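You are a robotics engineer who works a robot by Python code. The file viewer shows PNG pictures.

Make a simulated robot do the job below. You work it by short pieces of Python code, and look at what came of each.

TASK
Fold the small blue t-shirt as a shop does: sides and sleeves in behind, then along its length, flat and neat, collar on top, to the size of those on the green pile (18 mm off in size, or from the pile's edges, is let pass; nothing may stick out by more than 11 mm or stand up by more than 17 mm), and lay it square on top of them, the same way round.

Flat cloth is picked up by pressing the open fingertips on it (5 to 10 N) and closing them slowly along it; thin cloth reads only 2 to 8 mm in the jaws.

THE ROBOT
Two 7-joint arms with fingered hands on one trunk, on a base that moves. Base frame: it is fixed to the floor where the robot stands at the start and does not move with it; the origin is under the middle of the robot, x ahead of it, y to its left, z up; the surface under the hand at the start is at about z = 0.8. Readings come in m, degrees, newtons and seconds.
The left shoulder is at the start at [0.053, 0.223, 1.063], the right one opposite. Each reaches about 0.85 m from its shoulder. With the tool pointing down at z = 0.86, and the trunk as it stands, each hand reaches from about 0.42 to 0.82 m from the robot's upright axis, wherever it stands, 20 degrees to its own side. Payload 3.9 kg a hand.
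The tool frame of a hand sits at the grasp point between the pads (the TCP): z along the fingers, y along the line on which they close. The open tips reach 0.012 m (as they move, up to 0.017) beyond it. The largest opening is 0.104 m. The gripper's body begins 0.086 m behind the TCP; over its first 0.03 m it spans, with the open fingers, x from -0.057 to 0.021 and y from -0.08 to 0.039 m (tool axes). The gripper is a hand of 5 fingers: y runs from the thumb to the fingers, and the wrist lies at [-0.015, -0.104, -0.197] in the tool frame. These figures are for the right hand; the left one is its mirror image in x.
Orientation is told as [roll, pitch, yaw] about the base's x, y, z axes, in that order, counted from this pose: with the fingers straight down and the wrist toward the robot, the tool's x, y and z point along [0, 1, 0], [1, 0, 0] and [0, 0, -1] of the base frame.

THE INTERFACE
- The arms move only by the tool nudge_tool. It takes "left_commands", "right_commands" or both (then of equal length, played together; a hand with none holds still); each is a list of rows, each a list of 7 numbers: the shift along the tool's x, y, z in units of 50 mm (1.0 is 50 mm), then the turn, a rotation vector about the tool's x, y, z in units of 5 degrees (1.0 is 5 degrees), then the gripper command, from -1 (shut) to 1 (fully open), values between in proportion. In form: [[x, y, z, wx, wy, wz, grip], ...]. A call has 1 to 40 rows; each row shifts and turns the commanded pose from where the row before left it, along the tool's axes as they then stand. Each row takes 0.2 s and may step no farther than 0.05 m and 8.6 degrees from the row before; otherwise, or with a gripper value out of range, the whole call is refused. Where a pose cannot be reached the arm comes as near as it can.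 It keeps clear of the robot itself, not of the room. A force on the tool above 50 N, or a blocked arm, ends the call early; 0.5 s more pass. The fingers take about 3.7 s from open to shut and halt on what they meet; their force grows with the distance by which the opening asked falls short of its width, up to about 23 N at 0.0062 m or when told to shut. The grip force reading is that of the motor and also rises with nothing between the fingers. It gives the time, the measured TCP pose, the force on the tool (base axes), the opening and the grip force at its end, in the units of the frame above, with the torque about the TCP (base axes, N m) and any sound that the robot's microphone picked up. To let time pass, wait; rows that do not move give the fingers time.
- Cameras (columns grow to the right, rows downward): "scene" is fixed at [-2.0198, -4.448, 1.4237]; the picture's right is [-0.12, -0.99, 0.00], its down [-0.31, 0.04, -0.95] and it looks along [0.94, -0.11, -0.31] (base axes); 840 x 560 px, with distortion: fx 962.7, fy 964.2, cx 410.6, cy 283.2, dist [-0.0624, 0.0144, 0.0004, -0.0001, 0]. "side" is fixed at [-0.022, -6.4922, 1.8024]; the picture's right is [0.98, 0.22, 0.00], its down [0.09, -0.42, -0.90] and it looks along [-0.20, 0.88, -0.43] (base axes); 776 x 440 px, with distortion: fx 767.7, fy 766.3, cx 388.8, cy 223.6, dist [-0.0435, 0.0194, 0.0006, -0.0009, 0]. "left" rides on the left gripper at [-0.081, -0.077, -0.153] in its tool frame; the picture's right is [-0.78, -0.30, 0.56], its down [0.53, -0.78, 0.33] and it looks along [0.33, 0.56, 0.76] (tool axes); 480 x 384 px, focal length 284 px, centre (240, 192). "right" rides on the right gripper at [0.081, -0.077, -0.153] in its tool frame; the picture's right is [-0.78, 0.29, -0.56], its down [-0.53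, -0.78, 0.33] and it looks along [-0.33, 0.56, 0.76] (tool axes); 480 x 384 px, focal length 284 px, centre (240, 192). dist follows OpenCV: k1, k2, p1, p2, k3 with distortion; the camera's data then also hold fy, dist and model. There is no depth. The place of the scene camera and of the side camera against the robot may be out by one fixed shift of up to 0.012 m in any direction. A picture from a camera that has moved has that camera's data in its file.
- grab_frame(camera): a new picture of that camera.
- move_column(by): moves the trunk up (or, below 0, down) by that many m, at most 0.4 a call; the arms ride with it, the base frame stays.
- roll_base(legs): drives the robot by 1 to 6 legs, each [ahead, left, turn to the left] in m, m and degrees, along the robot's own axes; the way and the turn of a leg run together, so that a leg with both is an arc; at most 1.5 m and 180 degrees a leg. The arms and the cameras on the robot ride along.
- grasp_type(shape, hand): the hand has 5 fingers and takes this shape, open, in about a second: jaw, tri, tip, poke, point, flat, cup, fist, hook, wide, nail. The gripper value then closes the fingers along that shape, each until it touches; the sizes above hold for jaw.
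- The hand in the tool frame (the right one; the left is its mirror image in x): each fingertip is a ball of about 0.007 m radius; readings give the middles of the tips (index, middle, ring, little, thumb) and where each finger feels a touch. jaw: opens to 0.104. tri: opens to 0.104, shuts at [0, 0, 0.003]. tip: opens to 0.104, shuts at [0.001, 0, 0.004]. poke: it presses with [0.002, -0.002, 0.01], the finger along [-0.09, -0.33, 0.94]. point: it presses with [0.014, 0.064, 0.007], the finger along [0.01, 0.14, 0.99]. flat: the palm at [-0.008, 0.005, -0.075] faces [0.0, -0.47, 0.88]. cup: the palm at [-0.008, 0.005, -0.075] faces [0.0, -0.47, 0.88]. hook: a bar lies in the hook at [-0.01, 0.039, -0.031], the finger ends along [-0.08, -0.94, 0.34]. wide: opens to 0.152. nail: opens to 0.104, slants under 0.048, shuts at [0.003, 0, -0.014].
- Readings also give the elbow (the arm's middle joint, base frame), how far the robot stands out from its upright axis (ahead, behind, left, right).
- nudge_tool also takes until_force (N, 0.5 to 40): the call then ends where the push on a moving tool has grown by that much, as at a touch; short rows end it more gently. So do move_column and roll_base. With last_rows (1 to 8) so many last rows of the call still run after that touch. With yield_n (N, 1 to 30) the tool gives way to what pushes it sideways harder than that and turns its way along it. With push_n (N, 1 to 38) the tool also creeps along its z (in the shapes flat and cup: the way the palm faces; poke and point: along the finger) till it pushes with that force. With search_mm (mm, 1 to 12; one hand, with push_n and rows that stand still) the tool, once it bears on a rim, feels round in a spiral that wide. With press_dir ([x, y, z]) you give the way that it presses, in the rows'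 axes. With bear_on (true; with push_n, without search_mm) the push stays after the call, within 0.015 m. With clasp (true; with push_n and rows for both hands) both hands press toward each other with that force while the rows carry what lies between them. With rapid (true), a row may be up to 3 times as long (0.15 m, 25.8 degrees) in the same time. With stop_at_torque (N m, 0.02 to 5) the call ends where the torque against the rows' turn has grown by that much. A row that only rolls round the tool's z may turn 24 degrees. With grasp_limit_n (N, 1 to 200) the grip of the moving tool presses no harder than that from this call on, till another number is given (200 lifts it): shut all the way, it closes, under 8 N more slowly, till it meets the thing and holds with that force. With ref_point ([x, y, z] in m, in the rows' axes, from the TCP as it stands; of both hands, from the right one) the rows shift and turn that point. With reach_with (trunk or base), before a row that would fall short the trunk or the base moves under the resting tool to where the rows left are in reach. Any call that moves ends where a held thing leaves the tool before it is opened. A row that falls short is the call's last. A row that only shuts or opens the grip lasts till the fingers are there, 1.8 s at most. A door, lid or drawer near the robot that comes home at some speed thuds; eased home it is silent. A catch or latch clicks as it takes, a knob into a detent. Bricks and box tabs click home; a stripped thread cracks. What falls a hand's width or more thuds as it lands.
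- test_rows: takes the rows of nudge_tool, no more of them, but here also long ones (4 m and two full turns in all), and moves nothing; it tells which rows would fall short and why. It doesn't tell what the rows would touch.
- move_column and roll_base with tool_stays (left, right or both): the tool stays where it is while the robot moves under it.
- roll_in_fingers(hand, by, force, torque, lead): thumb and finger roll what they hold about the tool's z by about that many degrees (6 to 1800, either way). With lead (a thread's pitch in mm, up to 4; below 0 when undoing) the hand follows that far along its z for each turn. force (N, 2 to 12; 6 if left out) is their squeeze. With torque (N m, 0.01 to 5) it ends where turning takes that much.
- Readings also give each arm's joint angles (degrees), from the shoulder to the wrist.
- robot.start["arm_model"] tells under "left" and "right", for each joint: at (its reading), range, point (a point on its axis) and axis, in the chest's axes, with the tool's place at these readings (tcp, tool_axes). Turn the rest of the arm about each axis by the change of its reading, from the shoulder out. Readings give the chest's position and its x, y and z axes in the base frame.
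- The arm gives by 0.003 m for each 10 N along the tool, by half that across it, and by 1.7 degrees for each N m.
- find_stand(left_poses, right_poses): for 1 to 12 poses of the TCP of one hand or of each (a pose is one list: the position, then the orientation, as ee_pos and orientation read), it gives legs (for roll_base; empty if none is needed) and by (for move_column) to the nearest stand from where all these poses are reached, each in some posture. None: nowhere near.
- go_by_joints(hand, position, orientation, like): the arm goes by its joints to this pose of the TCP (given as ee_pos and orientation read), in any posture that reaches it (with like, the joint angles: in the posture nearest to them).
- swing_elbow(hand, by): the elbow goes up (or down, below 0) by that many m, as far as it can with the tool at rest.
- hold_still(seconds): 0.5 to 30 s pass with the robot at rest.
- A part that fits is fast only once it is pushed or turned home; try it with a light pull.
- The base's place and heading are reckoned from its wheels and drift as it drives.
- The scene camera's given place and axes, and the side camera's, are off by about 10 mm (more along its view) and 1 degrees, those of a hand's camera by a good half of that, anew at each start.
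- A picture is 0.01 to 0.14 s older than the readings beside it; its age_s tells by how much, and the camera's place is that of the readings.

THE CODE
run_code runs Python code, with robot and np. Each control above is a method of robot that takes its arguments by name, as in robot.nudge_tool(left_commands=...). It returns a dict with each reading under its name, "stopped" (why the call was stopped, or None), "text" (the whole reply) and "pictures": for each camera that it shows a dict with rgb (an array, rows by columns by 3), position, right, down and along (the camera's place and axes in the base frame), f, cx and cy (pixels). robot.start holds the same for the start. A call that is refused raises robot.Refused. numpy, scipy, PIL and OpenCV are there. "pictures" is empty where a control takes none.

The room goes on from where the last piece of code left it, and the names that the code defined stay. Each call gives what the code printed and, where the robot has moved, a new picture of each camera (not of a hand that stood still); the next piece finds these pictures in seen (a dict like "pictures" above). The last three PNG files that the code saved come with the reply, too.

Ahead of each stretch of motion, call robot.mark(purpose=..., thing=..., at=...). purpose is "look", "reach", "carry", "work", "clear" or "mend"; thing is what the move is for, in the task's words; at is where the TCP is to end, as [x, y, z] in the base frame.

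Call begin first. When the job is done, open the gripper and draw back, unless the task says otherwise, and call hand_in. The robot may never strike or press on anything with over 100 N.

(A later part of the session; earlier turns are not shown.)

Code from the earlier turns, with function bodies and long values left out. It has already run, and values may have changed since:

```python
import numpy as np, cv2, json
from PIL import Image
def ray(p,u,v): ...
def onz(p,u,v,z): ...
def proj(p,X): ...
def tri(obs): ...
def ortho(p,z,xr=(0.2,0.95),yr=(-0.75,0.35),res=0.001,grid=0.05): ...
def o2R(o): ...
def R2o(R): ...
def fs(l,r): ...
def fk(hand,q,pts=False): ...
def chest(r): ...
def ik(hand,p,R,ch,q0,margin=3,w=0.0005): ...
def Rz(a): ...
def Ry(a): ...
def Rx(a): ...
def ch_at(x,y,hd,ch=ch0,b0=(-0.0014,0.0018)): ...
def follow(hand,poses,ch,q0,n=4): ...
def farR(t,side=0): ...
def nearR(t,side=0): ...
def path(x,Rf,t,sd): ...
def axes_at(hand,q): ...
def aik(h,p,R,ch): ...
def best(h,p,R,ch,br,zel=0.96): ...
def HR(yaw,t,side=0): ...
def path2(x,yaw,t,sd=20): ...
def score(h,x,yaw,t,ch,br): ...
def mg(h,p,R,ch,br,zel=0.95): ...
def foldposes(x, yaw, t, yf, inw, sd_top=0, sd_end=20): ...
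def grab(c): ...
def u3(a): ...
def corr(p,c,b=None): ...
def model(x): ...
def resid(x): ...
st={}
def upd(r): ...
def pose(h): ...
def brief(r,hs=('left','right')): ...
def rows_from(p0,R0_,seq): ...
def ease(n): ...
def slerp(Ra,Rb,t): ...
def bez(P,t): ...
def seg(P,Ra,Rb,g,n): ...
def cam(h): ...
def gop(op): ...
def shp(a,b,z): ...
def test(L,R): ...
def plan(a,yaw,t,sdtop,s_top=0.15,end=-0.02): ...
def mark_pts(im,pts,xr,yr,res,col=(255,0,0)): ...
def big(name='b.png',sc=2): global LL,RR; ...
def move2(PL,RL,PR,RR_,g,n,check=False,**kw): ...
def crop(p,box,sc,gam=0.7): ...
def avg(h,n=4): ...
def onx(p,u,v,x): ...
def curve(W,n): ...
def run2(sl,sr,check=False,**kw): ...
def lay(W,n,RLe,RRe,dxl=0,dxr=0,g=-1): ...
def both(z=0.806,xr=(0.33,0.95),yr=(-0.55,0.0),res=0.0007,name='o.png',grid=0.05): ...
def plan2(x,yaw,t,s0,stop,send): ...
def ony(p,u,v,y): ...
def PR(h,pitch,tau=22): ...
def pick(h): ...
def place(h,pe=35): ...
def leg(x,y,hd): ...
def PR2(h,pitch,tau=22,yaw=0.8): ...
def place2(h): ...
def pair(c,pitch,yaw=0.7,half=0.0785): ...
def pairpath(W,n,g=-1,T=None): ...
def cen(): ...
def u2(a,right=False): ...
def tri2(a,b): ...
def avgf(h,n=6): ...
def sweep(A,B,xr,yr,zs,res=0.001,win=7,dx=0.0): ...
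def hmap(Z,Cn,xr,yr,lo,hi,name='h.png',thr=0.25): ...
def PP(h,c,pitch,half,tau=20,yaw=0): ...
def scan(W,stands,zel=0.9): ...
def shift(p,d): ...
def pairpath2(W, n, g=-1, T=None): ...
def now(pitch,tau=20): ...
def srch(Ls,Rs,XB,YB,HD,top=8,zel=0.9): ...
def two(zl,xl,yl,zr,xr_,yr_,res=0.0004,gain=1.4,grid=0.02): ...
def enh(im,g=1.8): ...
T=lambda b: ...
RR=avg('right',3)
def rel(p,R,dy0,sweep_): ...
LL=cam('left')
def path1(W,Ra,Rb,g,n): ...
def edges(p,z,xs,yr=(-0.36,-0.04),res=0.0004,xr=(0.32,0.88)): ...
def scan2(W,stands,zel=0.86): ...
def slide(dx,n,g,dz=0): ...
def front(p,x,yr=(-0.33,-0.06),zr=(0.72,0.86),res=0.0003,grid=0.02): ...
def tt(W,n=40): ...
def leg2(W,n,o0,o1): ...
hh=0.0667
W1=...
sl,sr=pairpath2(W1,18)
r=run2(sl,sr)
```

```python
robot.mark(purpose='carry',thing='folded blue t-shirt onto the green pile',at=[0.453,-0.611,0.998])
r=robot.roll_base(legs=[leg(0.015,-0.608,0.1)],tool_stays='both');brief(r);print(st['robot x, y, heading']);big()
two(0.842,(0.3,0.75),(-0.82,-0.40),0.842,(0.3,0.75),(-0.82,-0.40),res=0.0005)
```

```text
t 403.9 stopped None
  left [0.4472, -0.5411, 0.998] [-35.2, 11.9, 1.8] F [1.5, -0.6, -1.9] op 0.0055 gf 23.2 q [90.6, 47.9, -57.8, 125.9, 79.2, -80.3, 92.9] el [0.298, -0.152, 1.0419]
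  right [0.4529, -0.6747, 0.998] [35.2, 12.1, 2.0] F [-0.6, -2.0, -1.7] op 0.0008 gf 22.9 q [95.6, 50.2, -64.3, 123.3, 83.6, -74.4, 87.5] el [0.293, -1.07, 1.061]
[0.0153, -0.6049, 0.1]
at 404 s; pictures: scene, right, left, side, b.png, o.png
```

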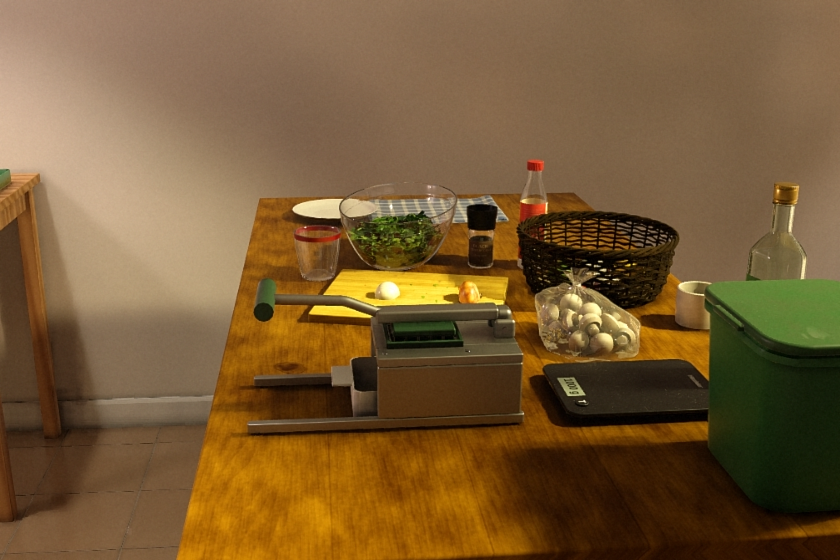

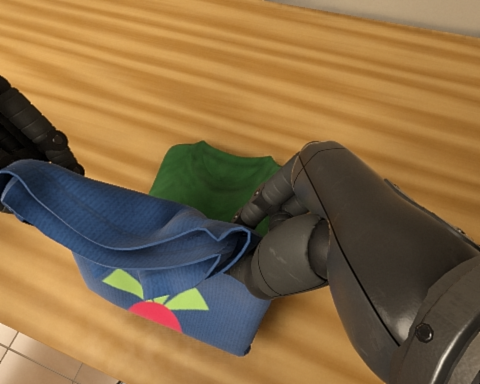

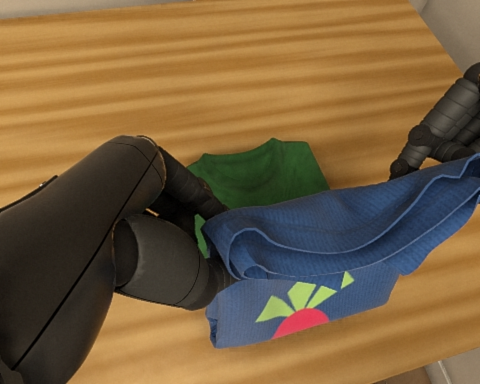

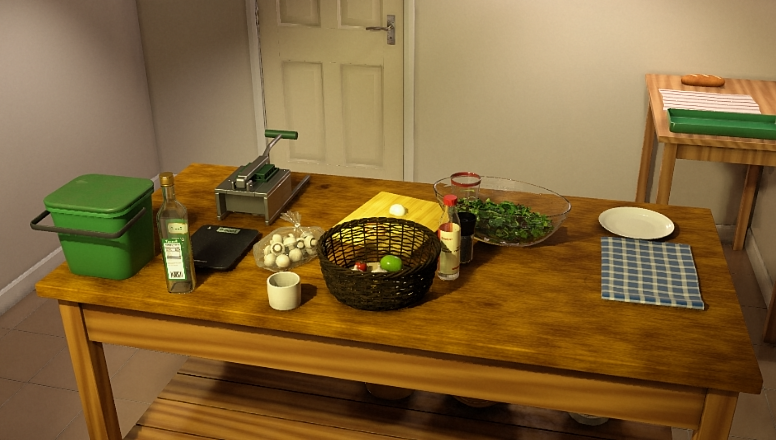

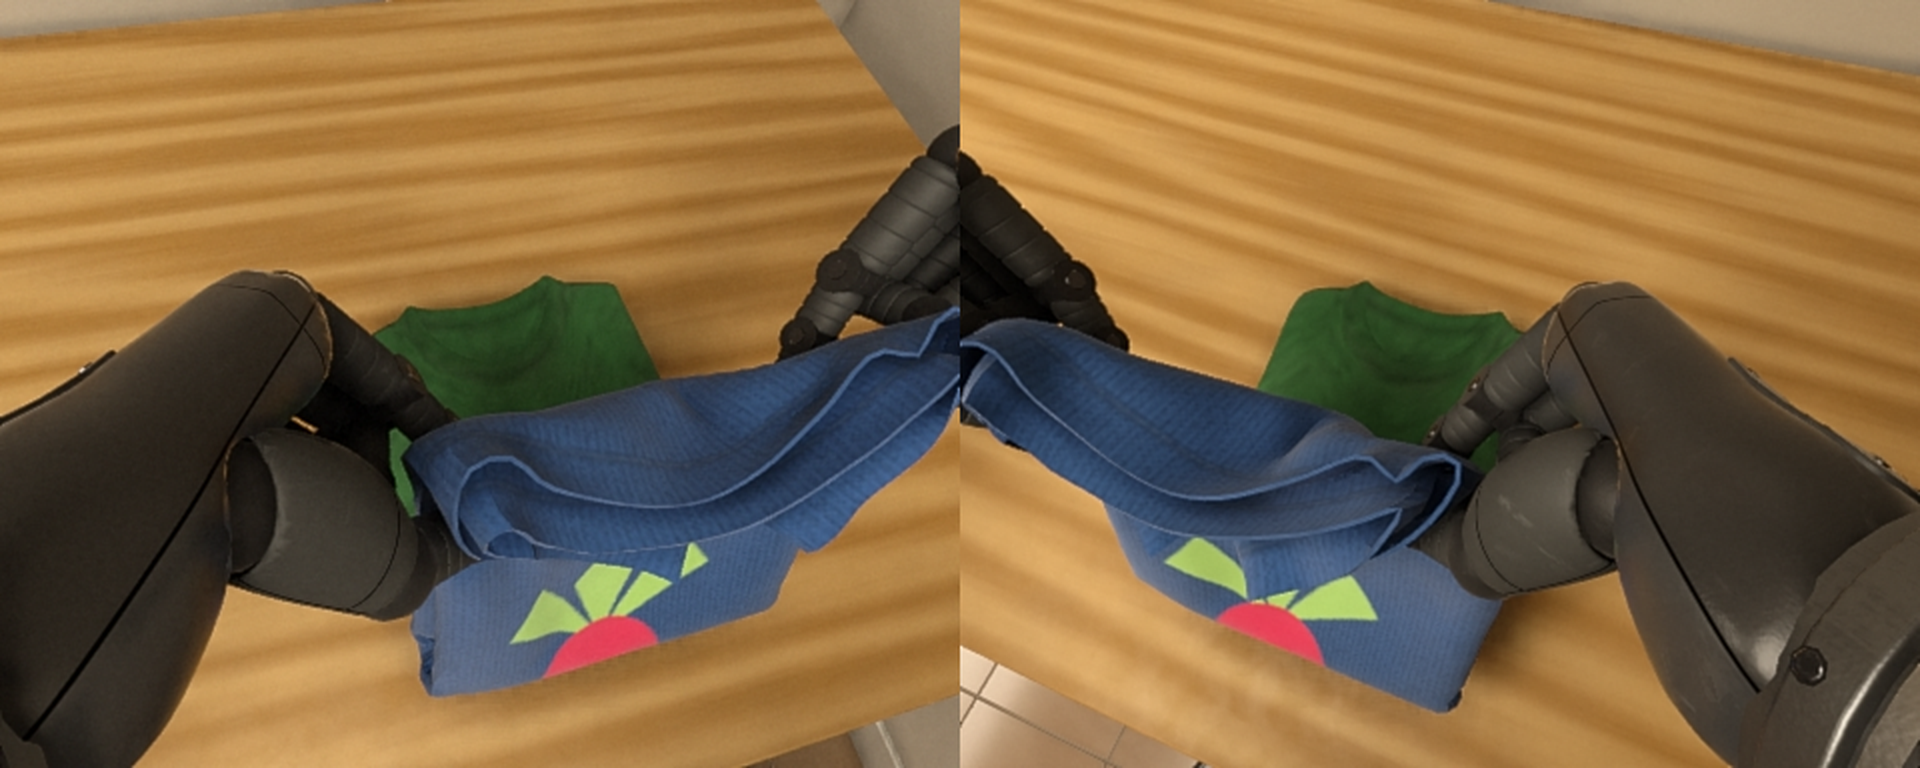

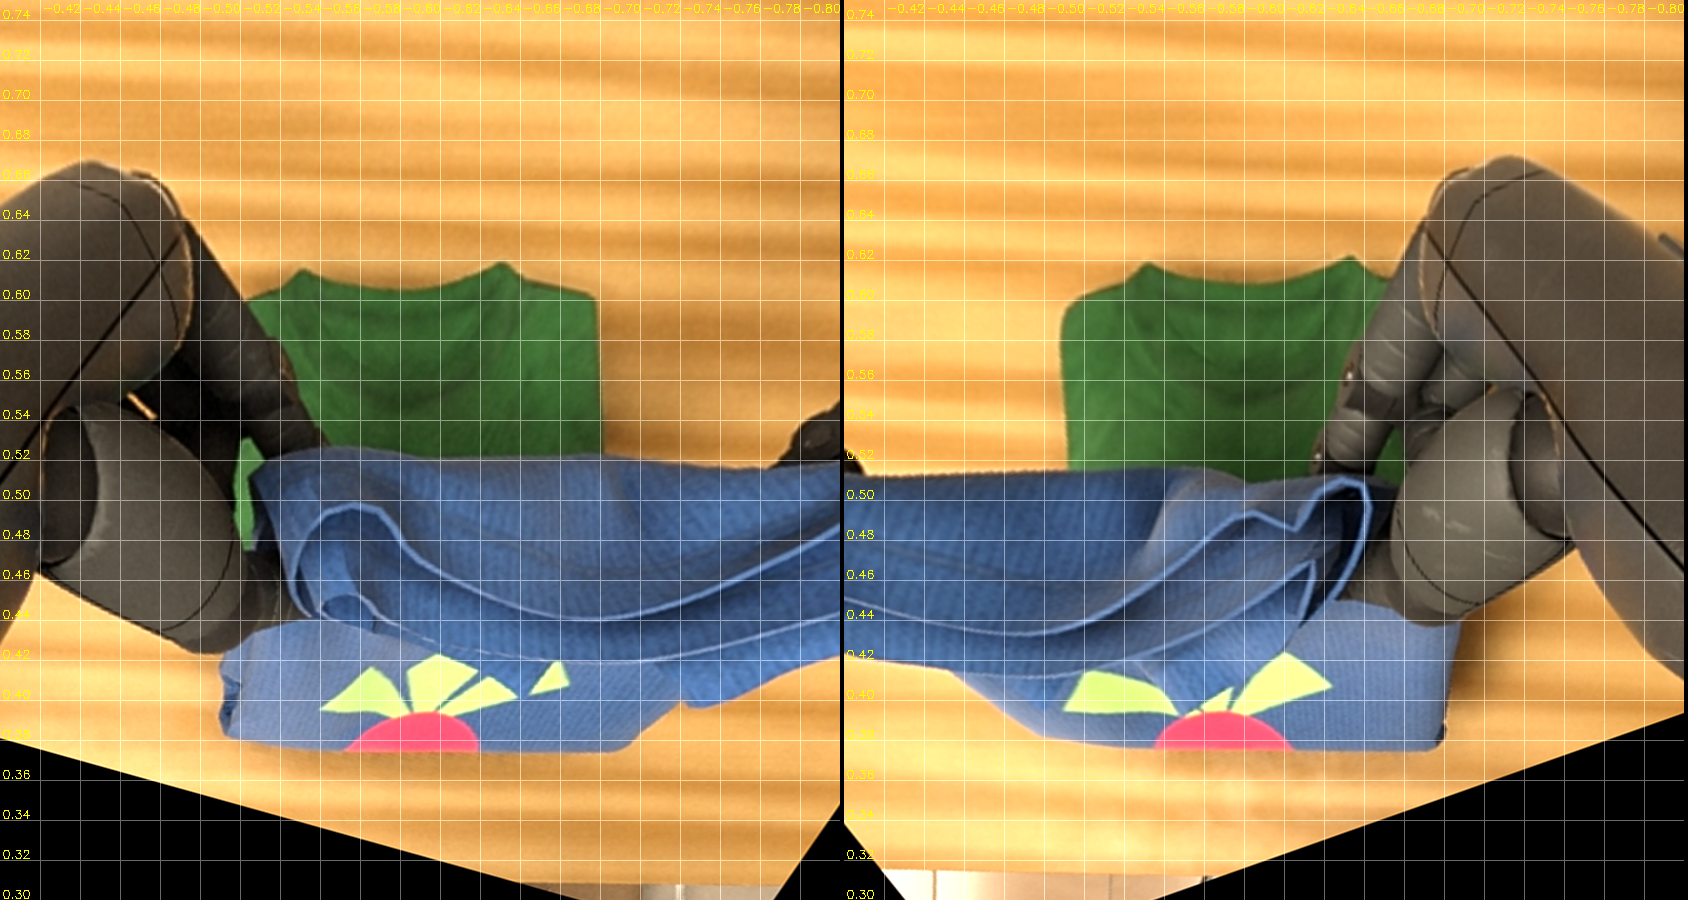

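```python
robot.mark(purpose='carry',thing='folded blue t-shirt onto the green pile',at=[0.553,-0.600,0.905])
W2=[now(-12,35),[0.498,-0.604,0.968,-27,hh,35,2],[0.533,-0.602,0.935,-41,hh,35,2],[0.553,-0.600,0.905,-52,hh,35,2]]
sl,sr=pairpath2(W2,16);r=run2(sl,sr);big()
two(0.85,(0.35,0.72),(-0.80,-0.41),0.85,(0.35,0.72),(-0.80,-0.41),res=0.0005)
print(st['left_fingertips'] if 'left_fingertips' in st else [k for k in st])
```

```text
t 408.6 stopped None
  left [0.5515, -0.5338, 0.9047] [-34.8, 51.7, 2.2] F [1.5, -1.7, -1.3] op 0.0055 gf 23.3 q [86.0, 28.9, -63.3, 72.1, 98.7, -93.2, 69.5] el [0.357, -0.241, 1.008]
  right [0.5553, -0.6667, 0.9051] [35.1, 51.8, 2.2] F [-0.3, -2.7, -2.1] op 0.0008 gf 23.2 q [90.1, 26.7, -69.9, 67.8, 103.4, -91.4, 64.7] el [0.368, -0.96, 1.026]
  | left joints allow a turn about the tool's z of: [120.0, -50.0]
  | right joints allow a turn about the tool's z of: [50.0, -110.0]
[[-0.0015, 0.0054, 0.0032], [0.0077, -0.0018, -0.0578], [0.0249, -0.0051, -0.065], [0.0374, -0.0058, -0.071], [0.0009, -0.0117, 0.0022]]
at 410 s; pictures: scene, right, left, side, b.png, o.png
```

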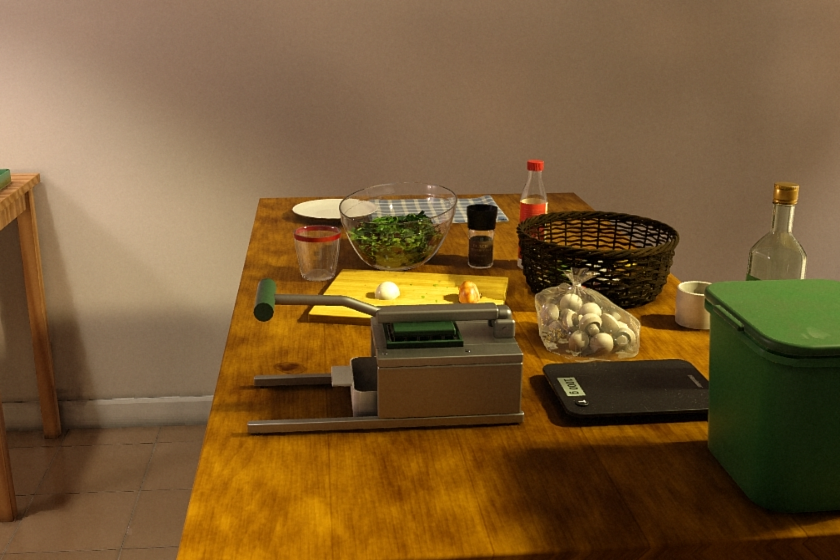

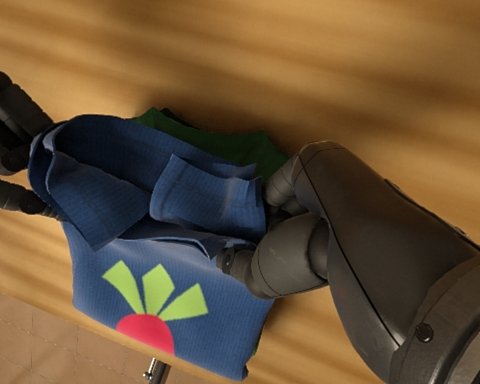

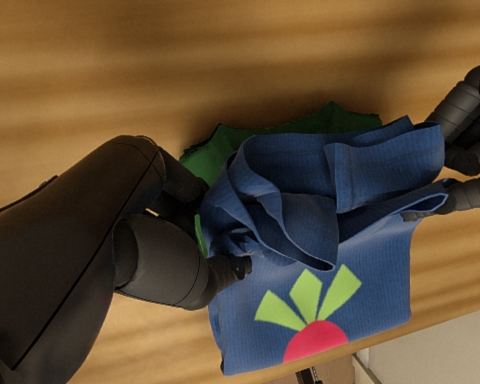

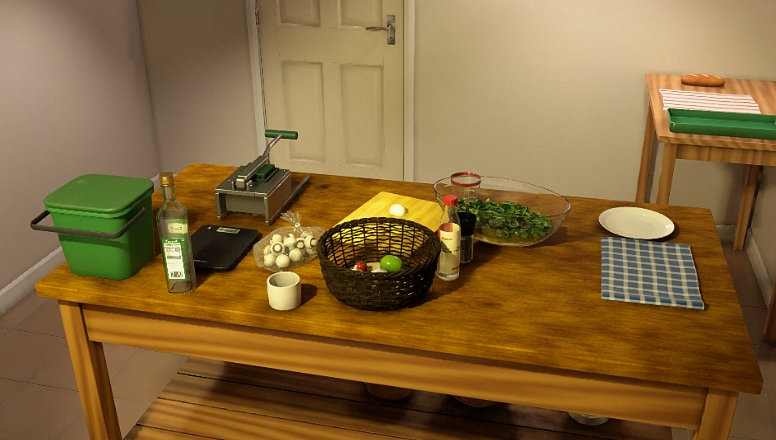

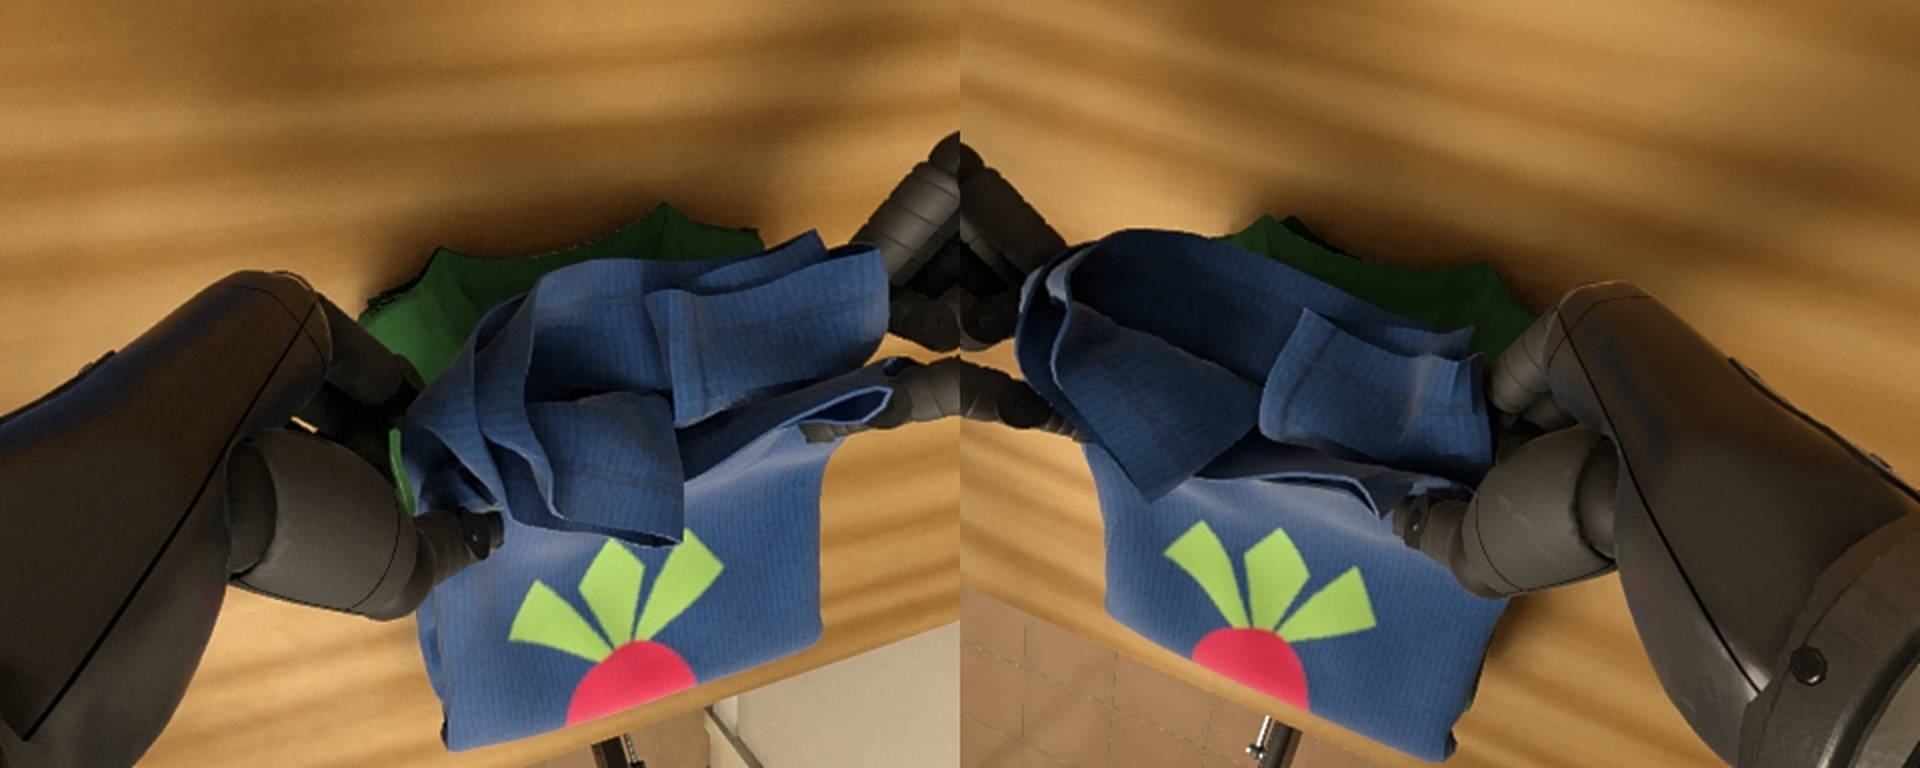

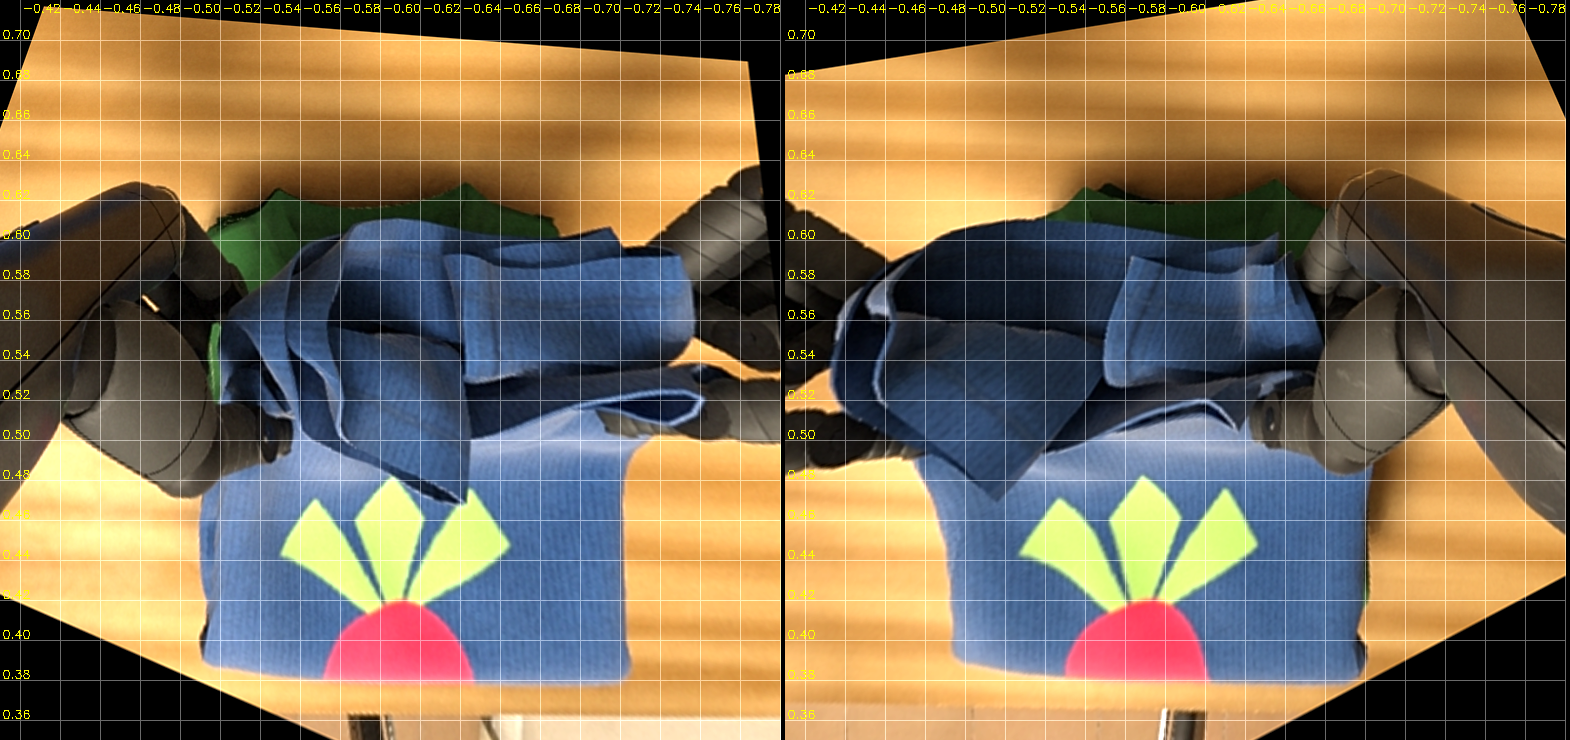

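```python
yb=st['robot x, y, heading'][1]
for p_ in (-60,-70,-80,-90):
    print(p_,end=' ');scan2([[0.558,-0.600,z,p_,hh,t_] for z in (0.9,0.92) for t_ in (35,45,55,65)],[(0.0153,yb)])
for p_ in (-65,-75,-85):
    sl,sr=pairpath2([now(-52,35),[0.558,-0.600,0.905,p_,hh+0.002,35,2]],8);print(p_,test(sl,sr)[:400])
for nm,a,b in [('flapL corner',(683,543),(1146,502)),('flapR corner',(645,294),(1305,307)),('leaf',(508,640),(1164,553)),('leafM',(612,540),(1283,528)),('leafR',(724,567),(1377,624)),('red top',(640,640),(1255,628)),('pkL',(440,246),(1268,214)),('pkR',(665,201),(1488,260))]:
    print(nm,tri2(a,b))
a=enh(LL['rgb']) if False else None
g_=lambda m:(255*(np.clip(m/255*1.5,0,1))**0.7).astype('u1')
Image.fromarray(np.vstack([g_(LL['rgb'][100:290,180:480]),g_(RR['rgb'][100:290,0:300])])).resize((1200,1520),Image.LANCZOS).save('c.png')
```

```text
-60 0.0153 -0.6049 [30, 37, 42, 48, 30, 35, 41, 47]
-70 0.0153 -0.6049 [21, 28, 34, 42, 20, 27, 34, 41]
-80 0.0153 -0.6049 [8, 19, 27, 35, 7, 18, 26, 34]
-90 0.0153 -0.6049 [-1, 8, 20, 29, -1, 8, 19, 28]
-65 every row is in reach
-75 every row is in reach
-85 every row is in reach
flapL corner (array([ 0.5438, -0.5865,  0.9462]), np.float64(0.0013))
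flapR corner (array([ 0.6035, -0.6055,  0.8993]), np.float64(0.0009))
leaf (array([ 0.4666, -0.5455,  0.8763]), np.float64(0.0005))
leafM (array([ 0.4955, -0.5982,  0.8694]), np.float64(0.001))
leafR (array([ 0.4663, -0.6504,  0.8712]), np.float64(0.0006))
red top (array([ 0.4543, -0.6   ,  0.8853]), np.float64(0.0001))
pkL (array([ 0.6253, -0.5517,  0.8344]), np.float64(0.0001))
pkR (array([ 0.6289, -0.6535,  0.833 ]), np.float64(0.0008))
at 415 s; pictures: scene, side, c.png
```

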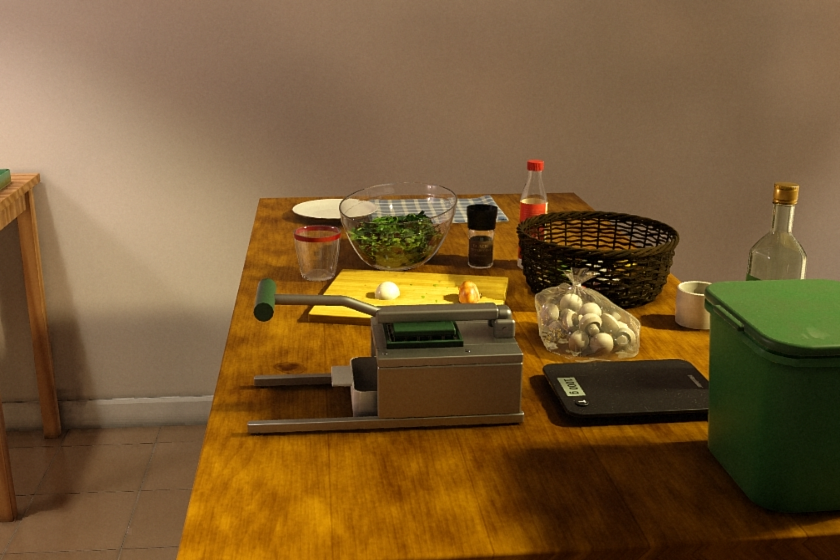

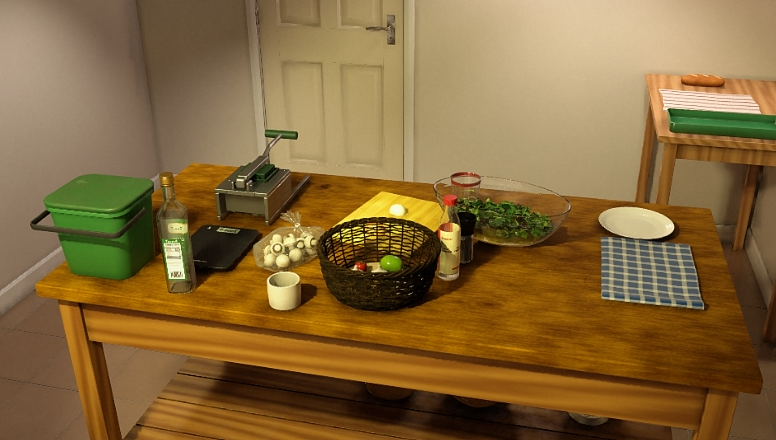

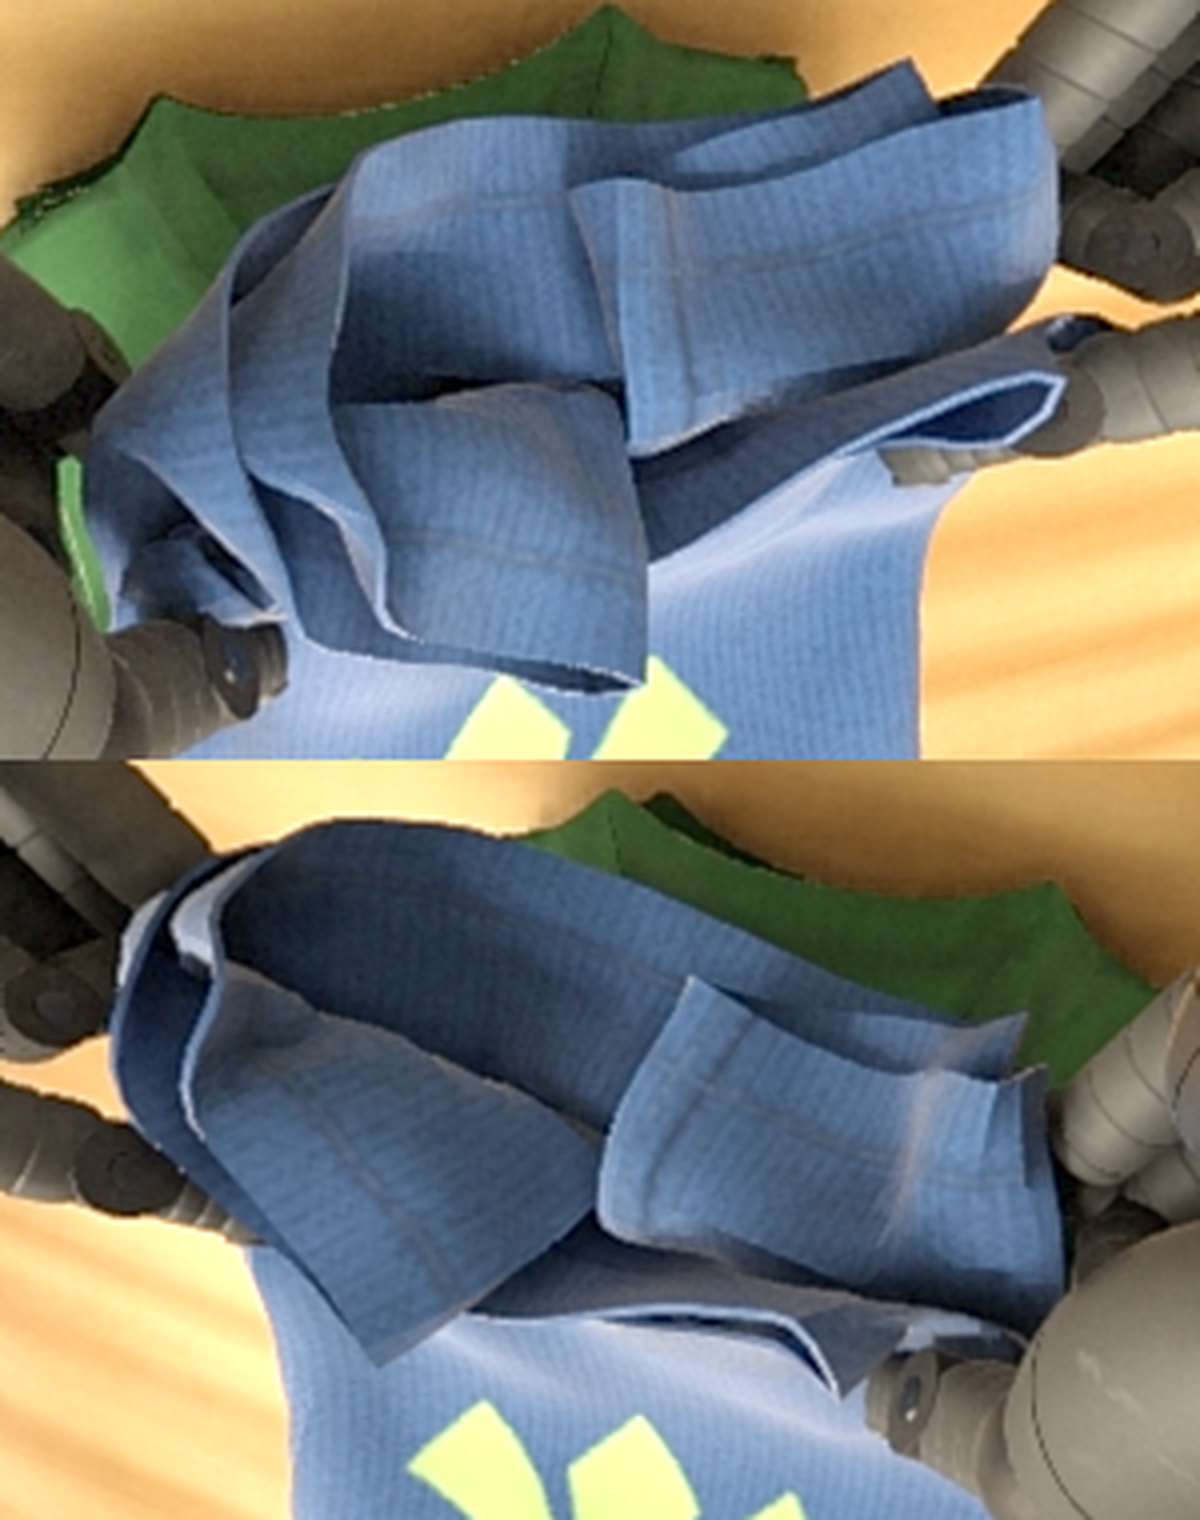

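```python
robot.mark(purpose='carry',thing='folded blue t-shirt onto the green pile',at=[0.557,-0.600,0.902])
sl,sr=pairpath2([now(-52,35),[0.557,-0.600,0.902,-79,hh+0.002,35,2]],8);r=run2(sl,sr);big()
two(0.86,(0.35,0.72),(-0.80,-0.41),0.86,(0.35,0.72),(-0.80,-0.41),res=0.0005)
```

```text
t 419.3 stopped None
  left [0.5549, -0.5314, 0.9023] [-36.3, 79.2, 0.8] F [1.9, -2.5, -0.8] op 0.0055 gf 22.7 q [88.5, 14.1, -64.1, 36.4, 107.6, -113.3, 63.7] el [0.385, -0.321, 1.016]
  right [0.5588, -0.6685, 0.9022] [34.7, 79.3, 1.5] F [-0.5, -2.9, -2.5] op 0.0008 gf 22.5 q [92.2, 7.8, -71.2, 25.1, 110.4, -114.9, 55.9] el [0.394, -0.856, 1.034]
  | left joints allow a turn about the tool's z of: [110.0, 0.0]
  | right joints allow a turn about the tool's z of: [0.0, -100.0]
at 420 s; pictures: scene, right, left, side, b.png, o.png
```

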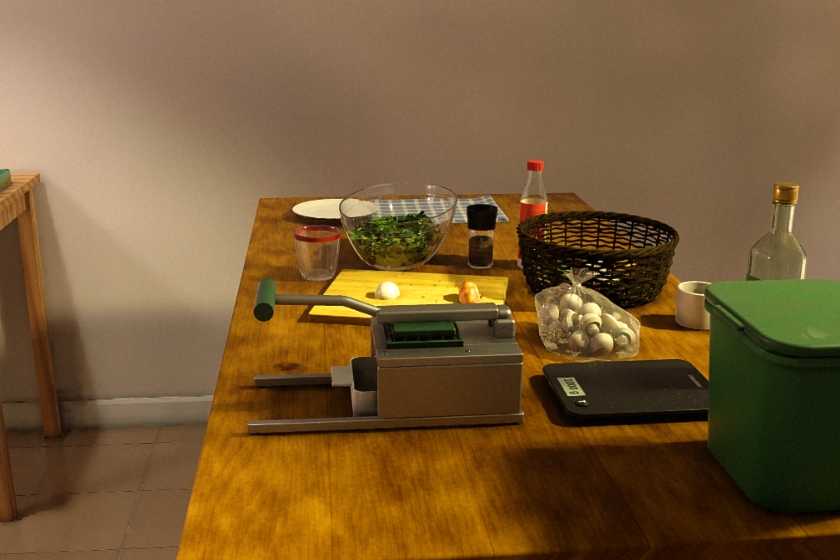

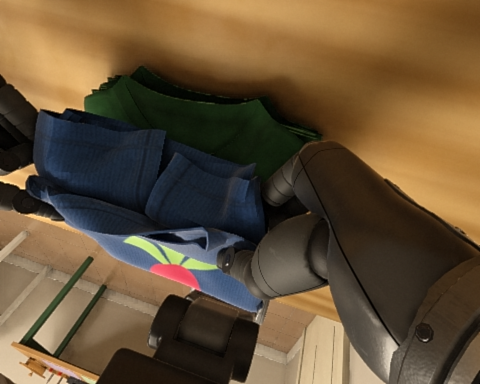

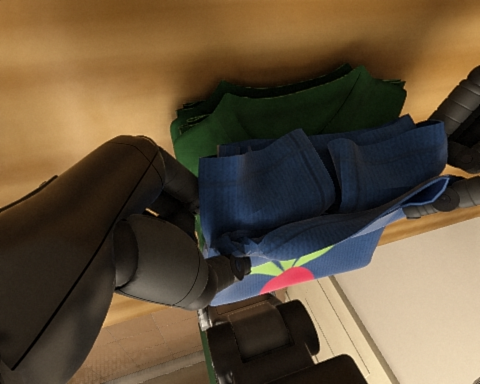

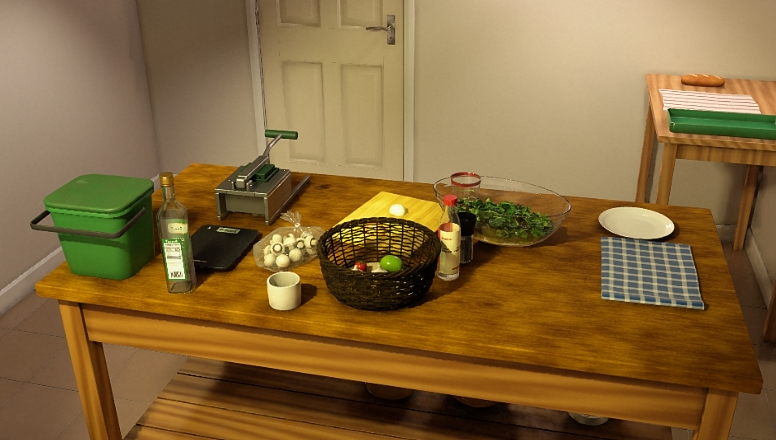

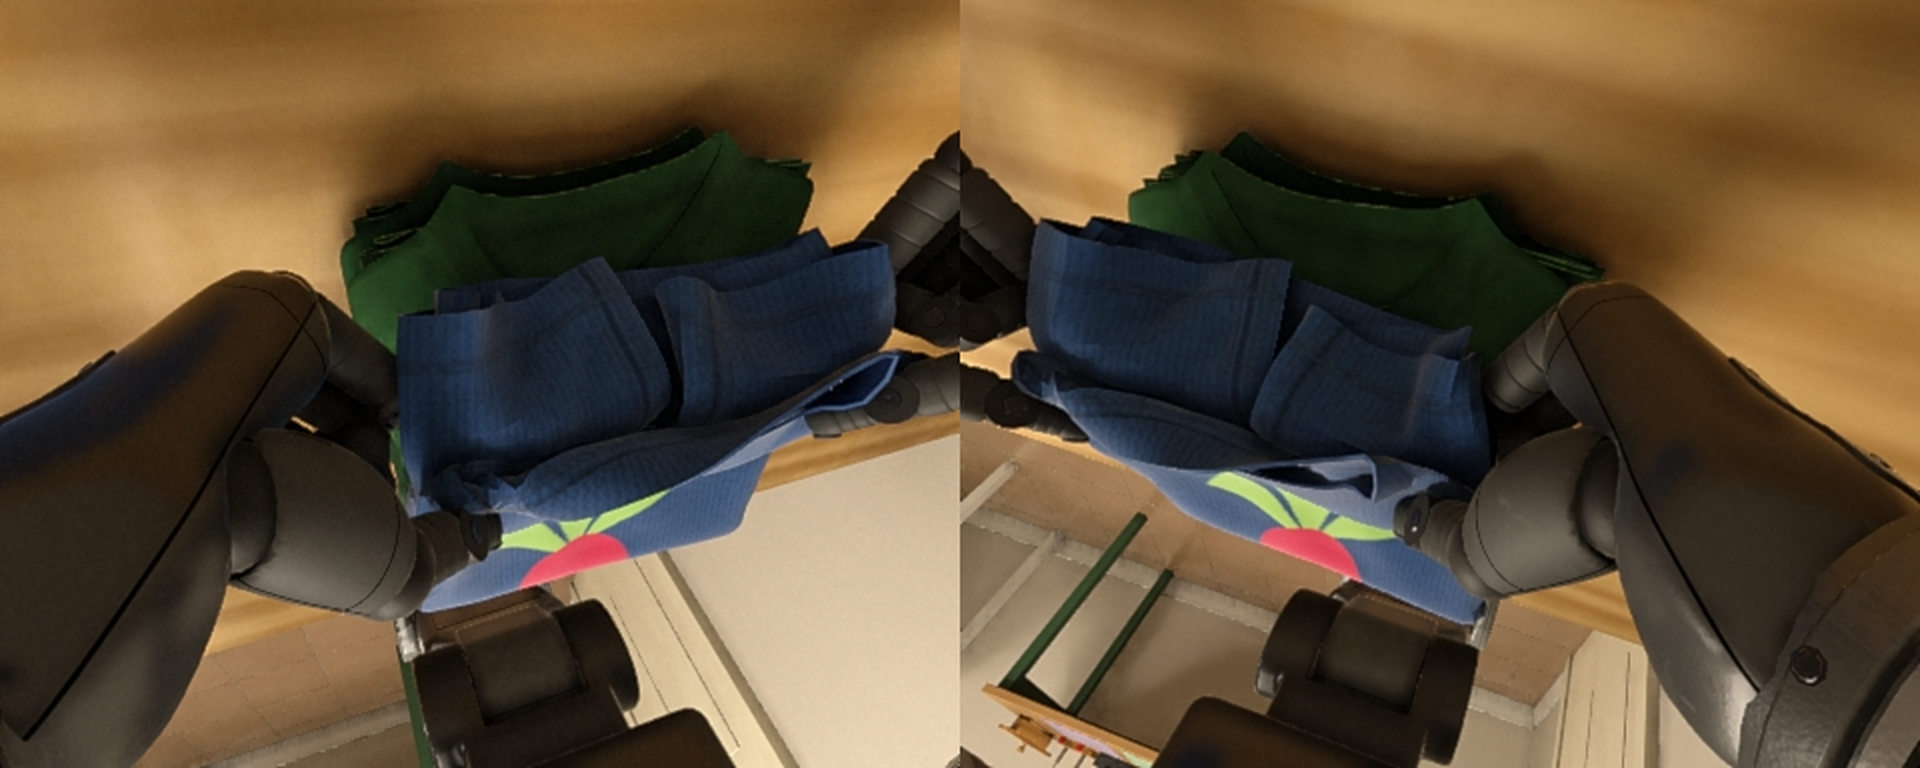

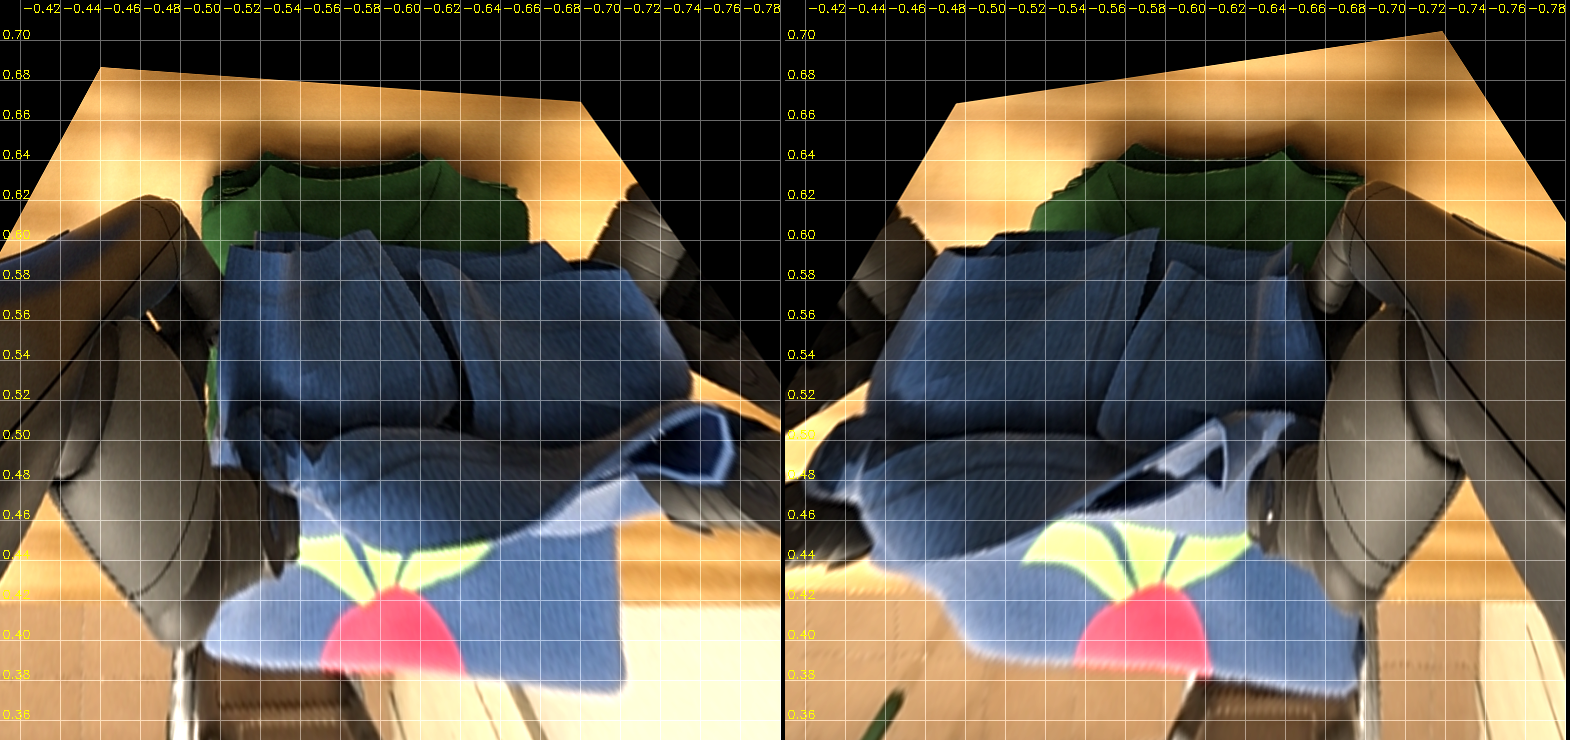

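```python
A_=avg('left',6);B_=avg('right',6)
g_=lambda m:(255*(np.clip(m/255*2.0,0,1))**0.7).astype('u1')
Image.fromarray(np.vstack([g_(A_['rgb'][160:300,190:470]),g_(B_['rgb'][160:300,0:280])])).resize((1680,1680),Image.BICUBIC).save('c.png')
```

```text
at 423 s; pictures: c.png
```

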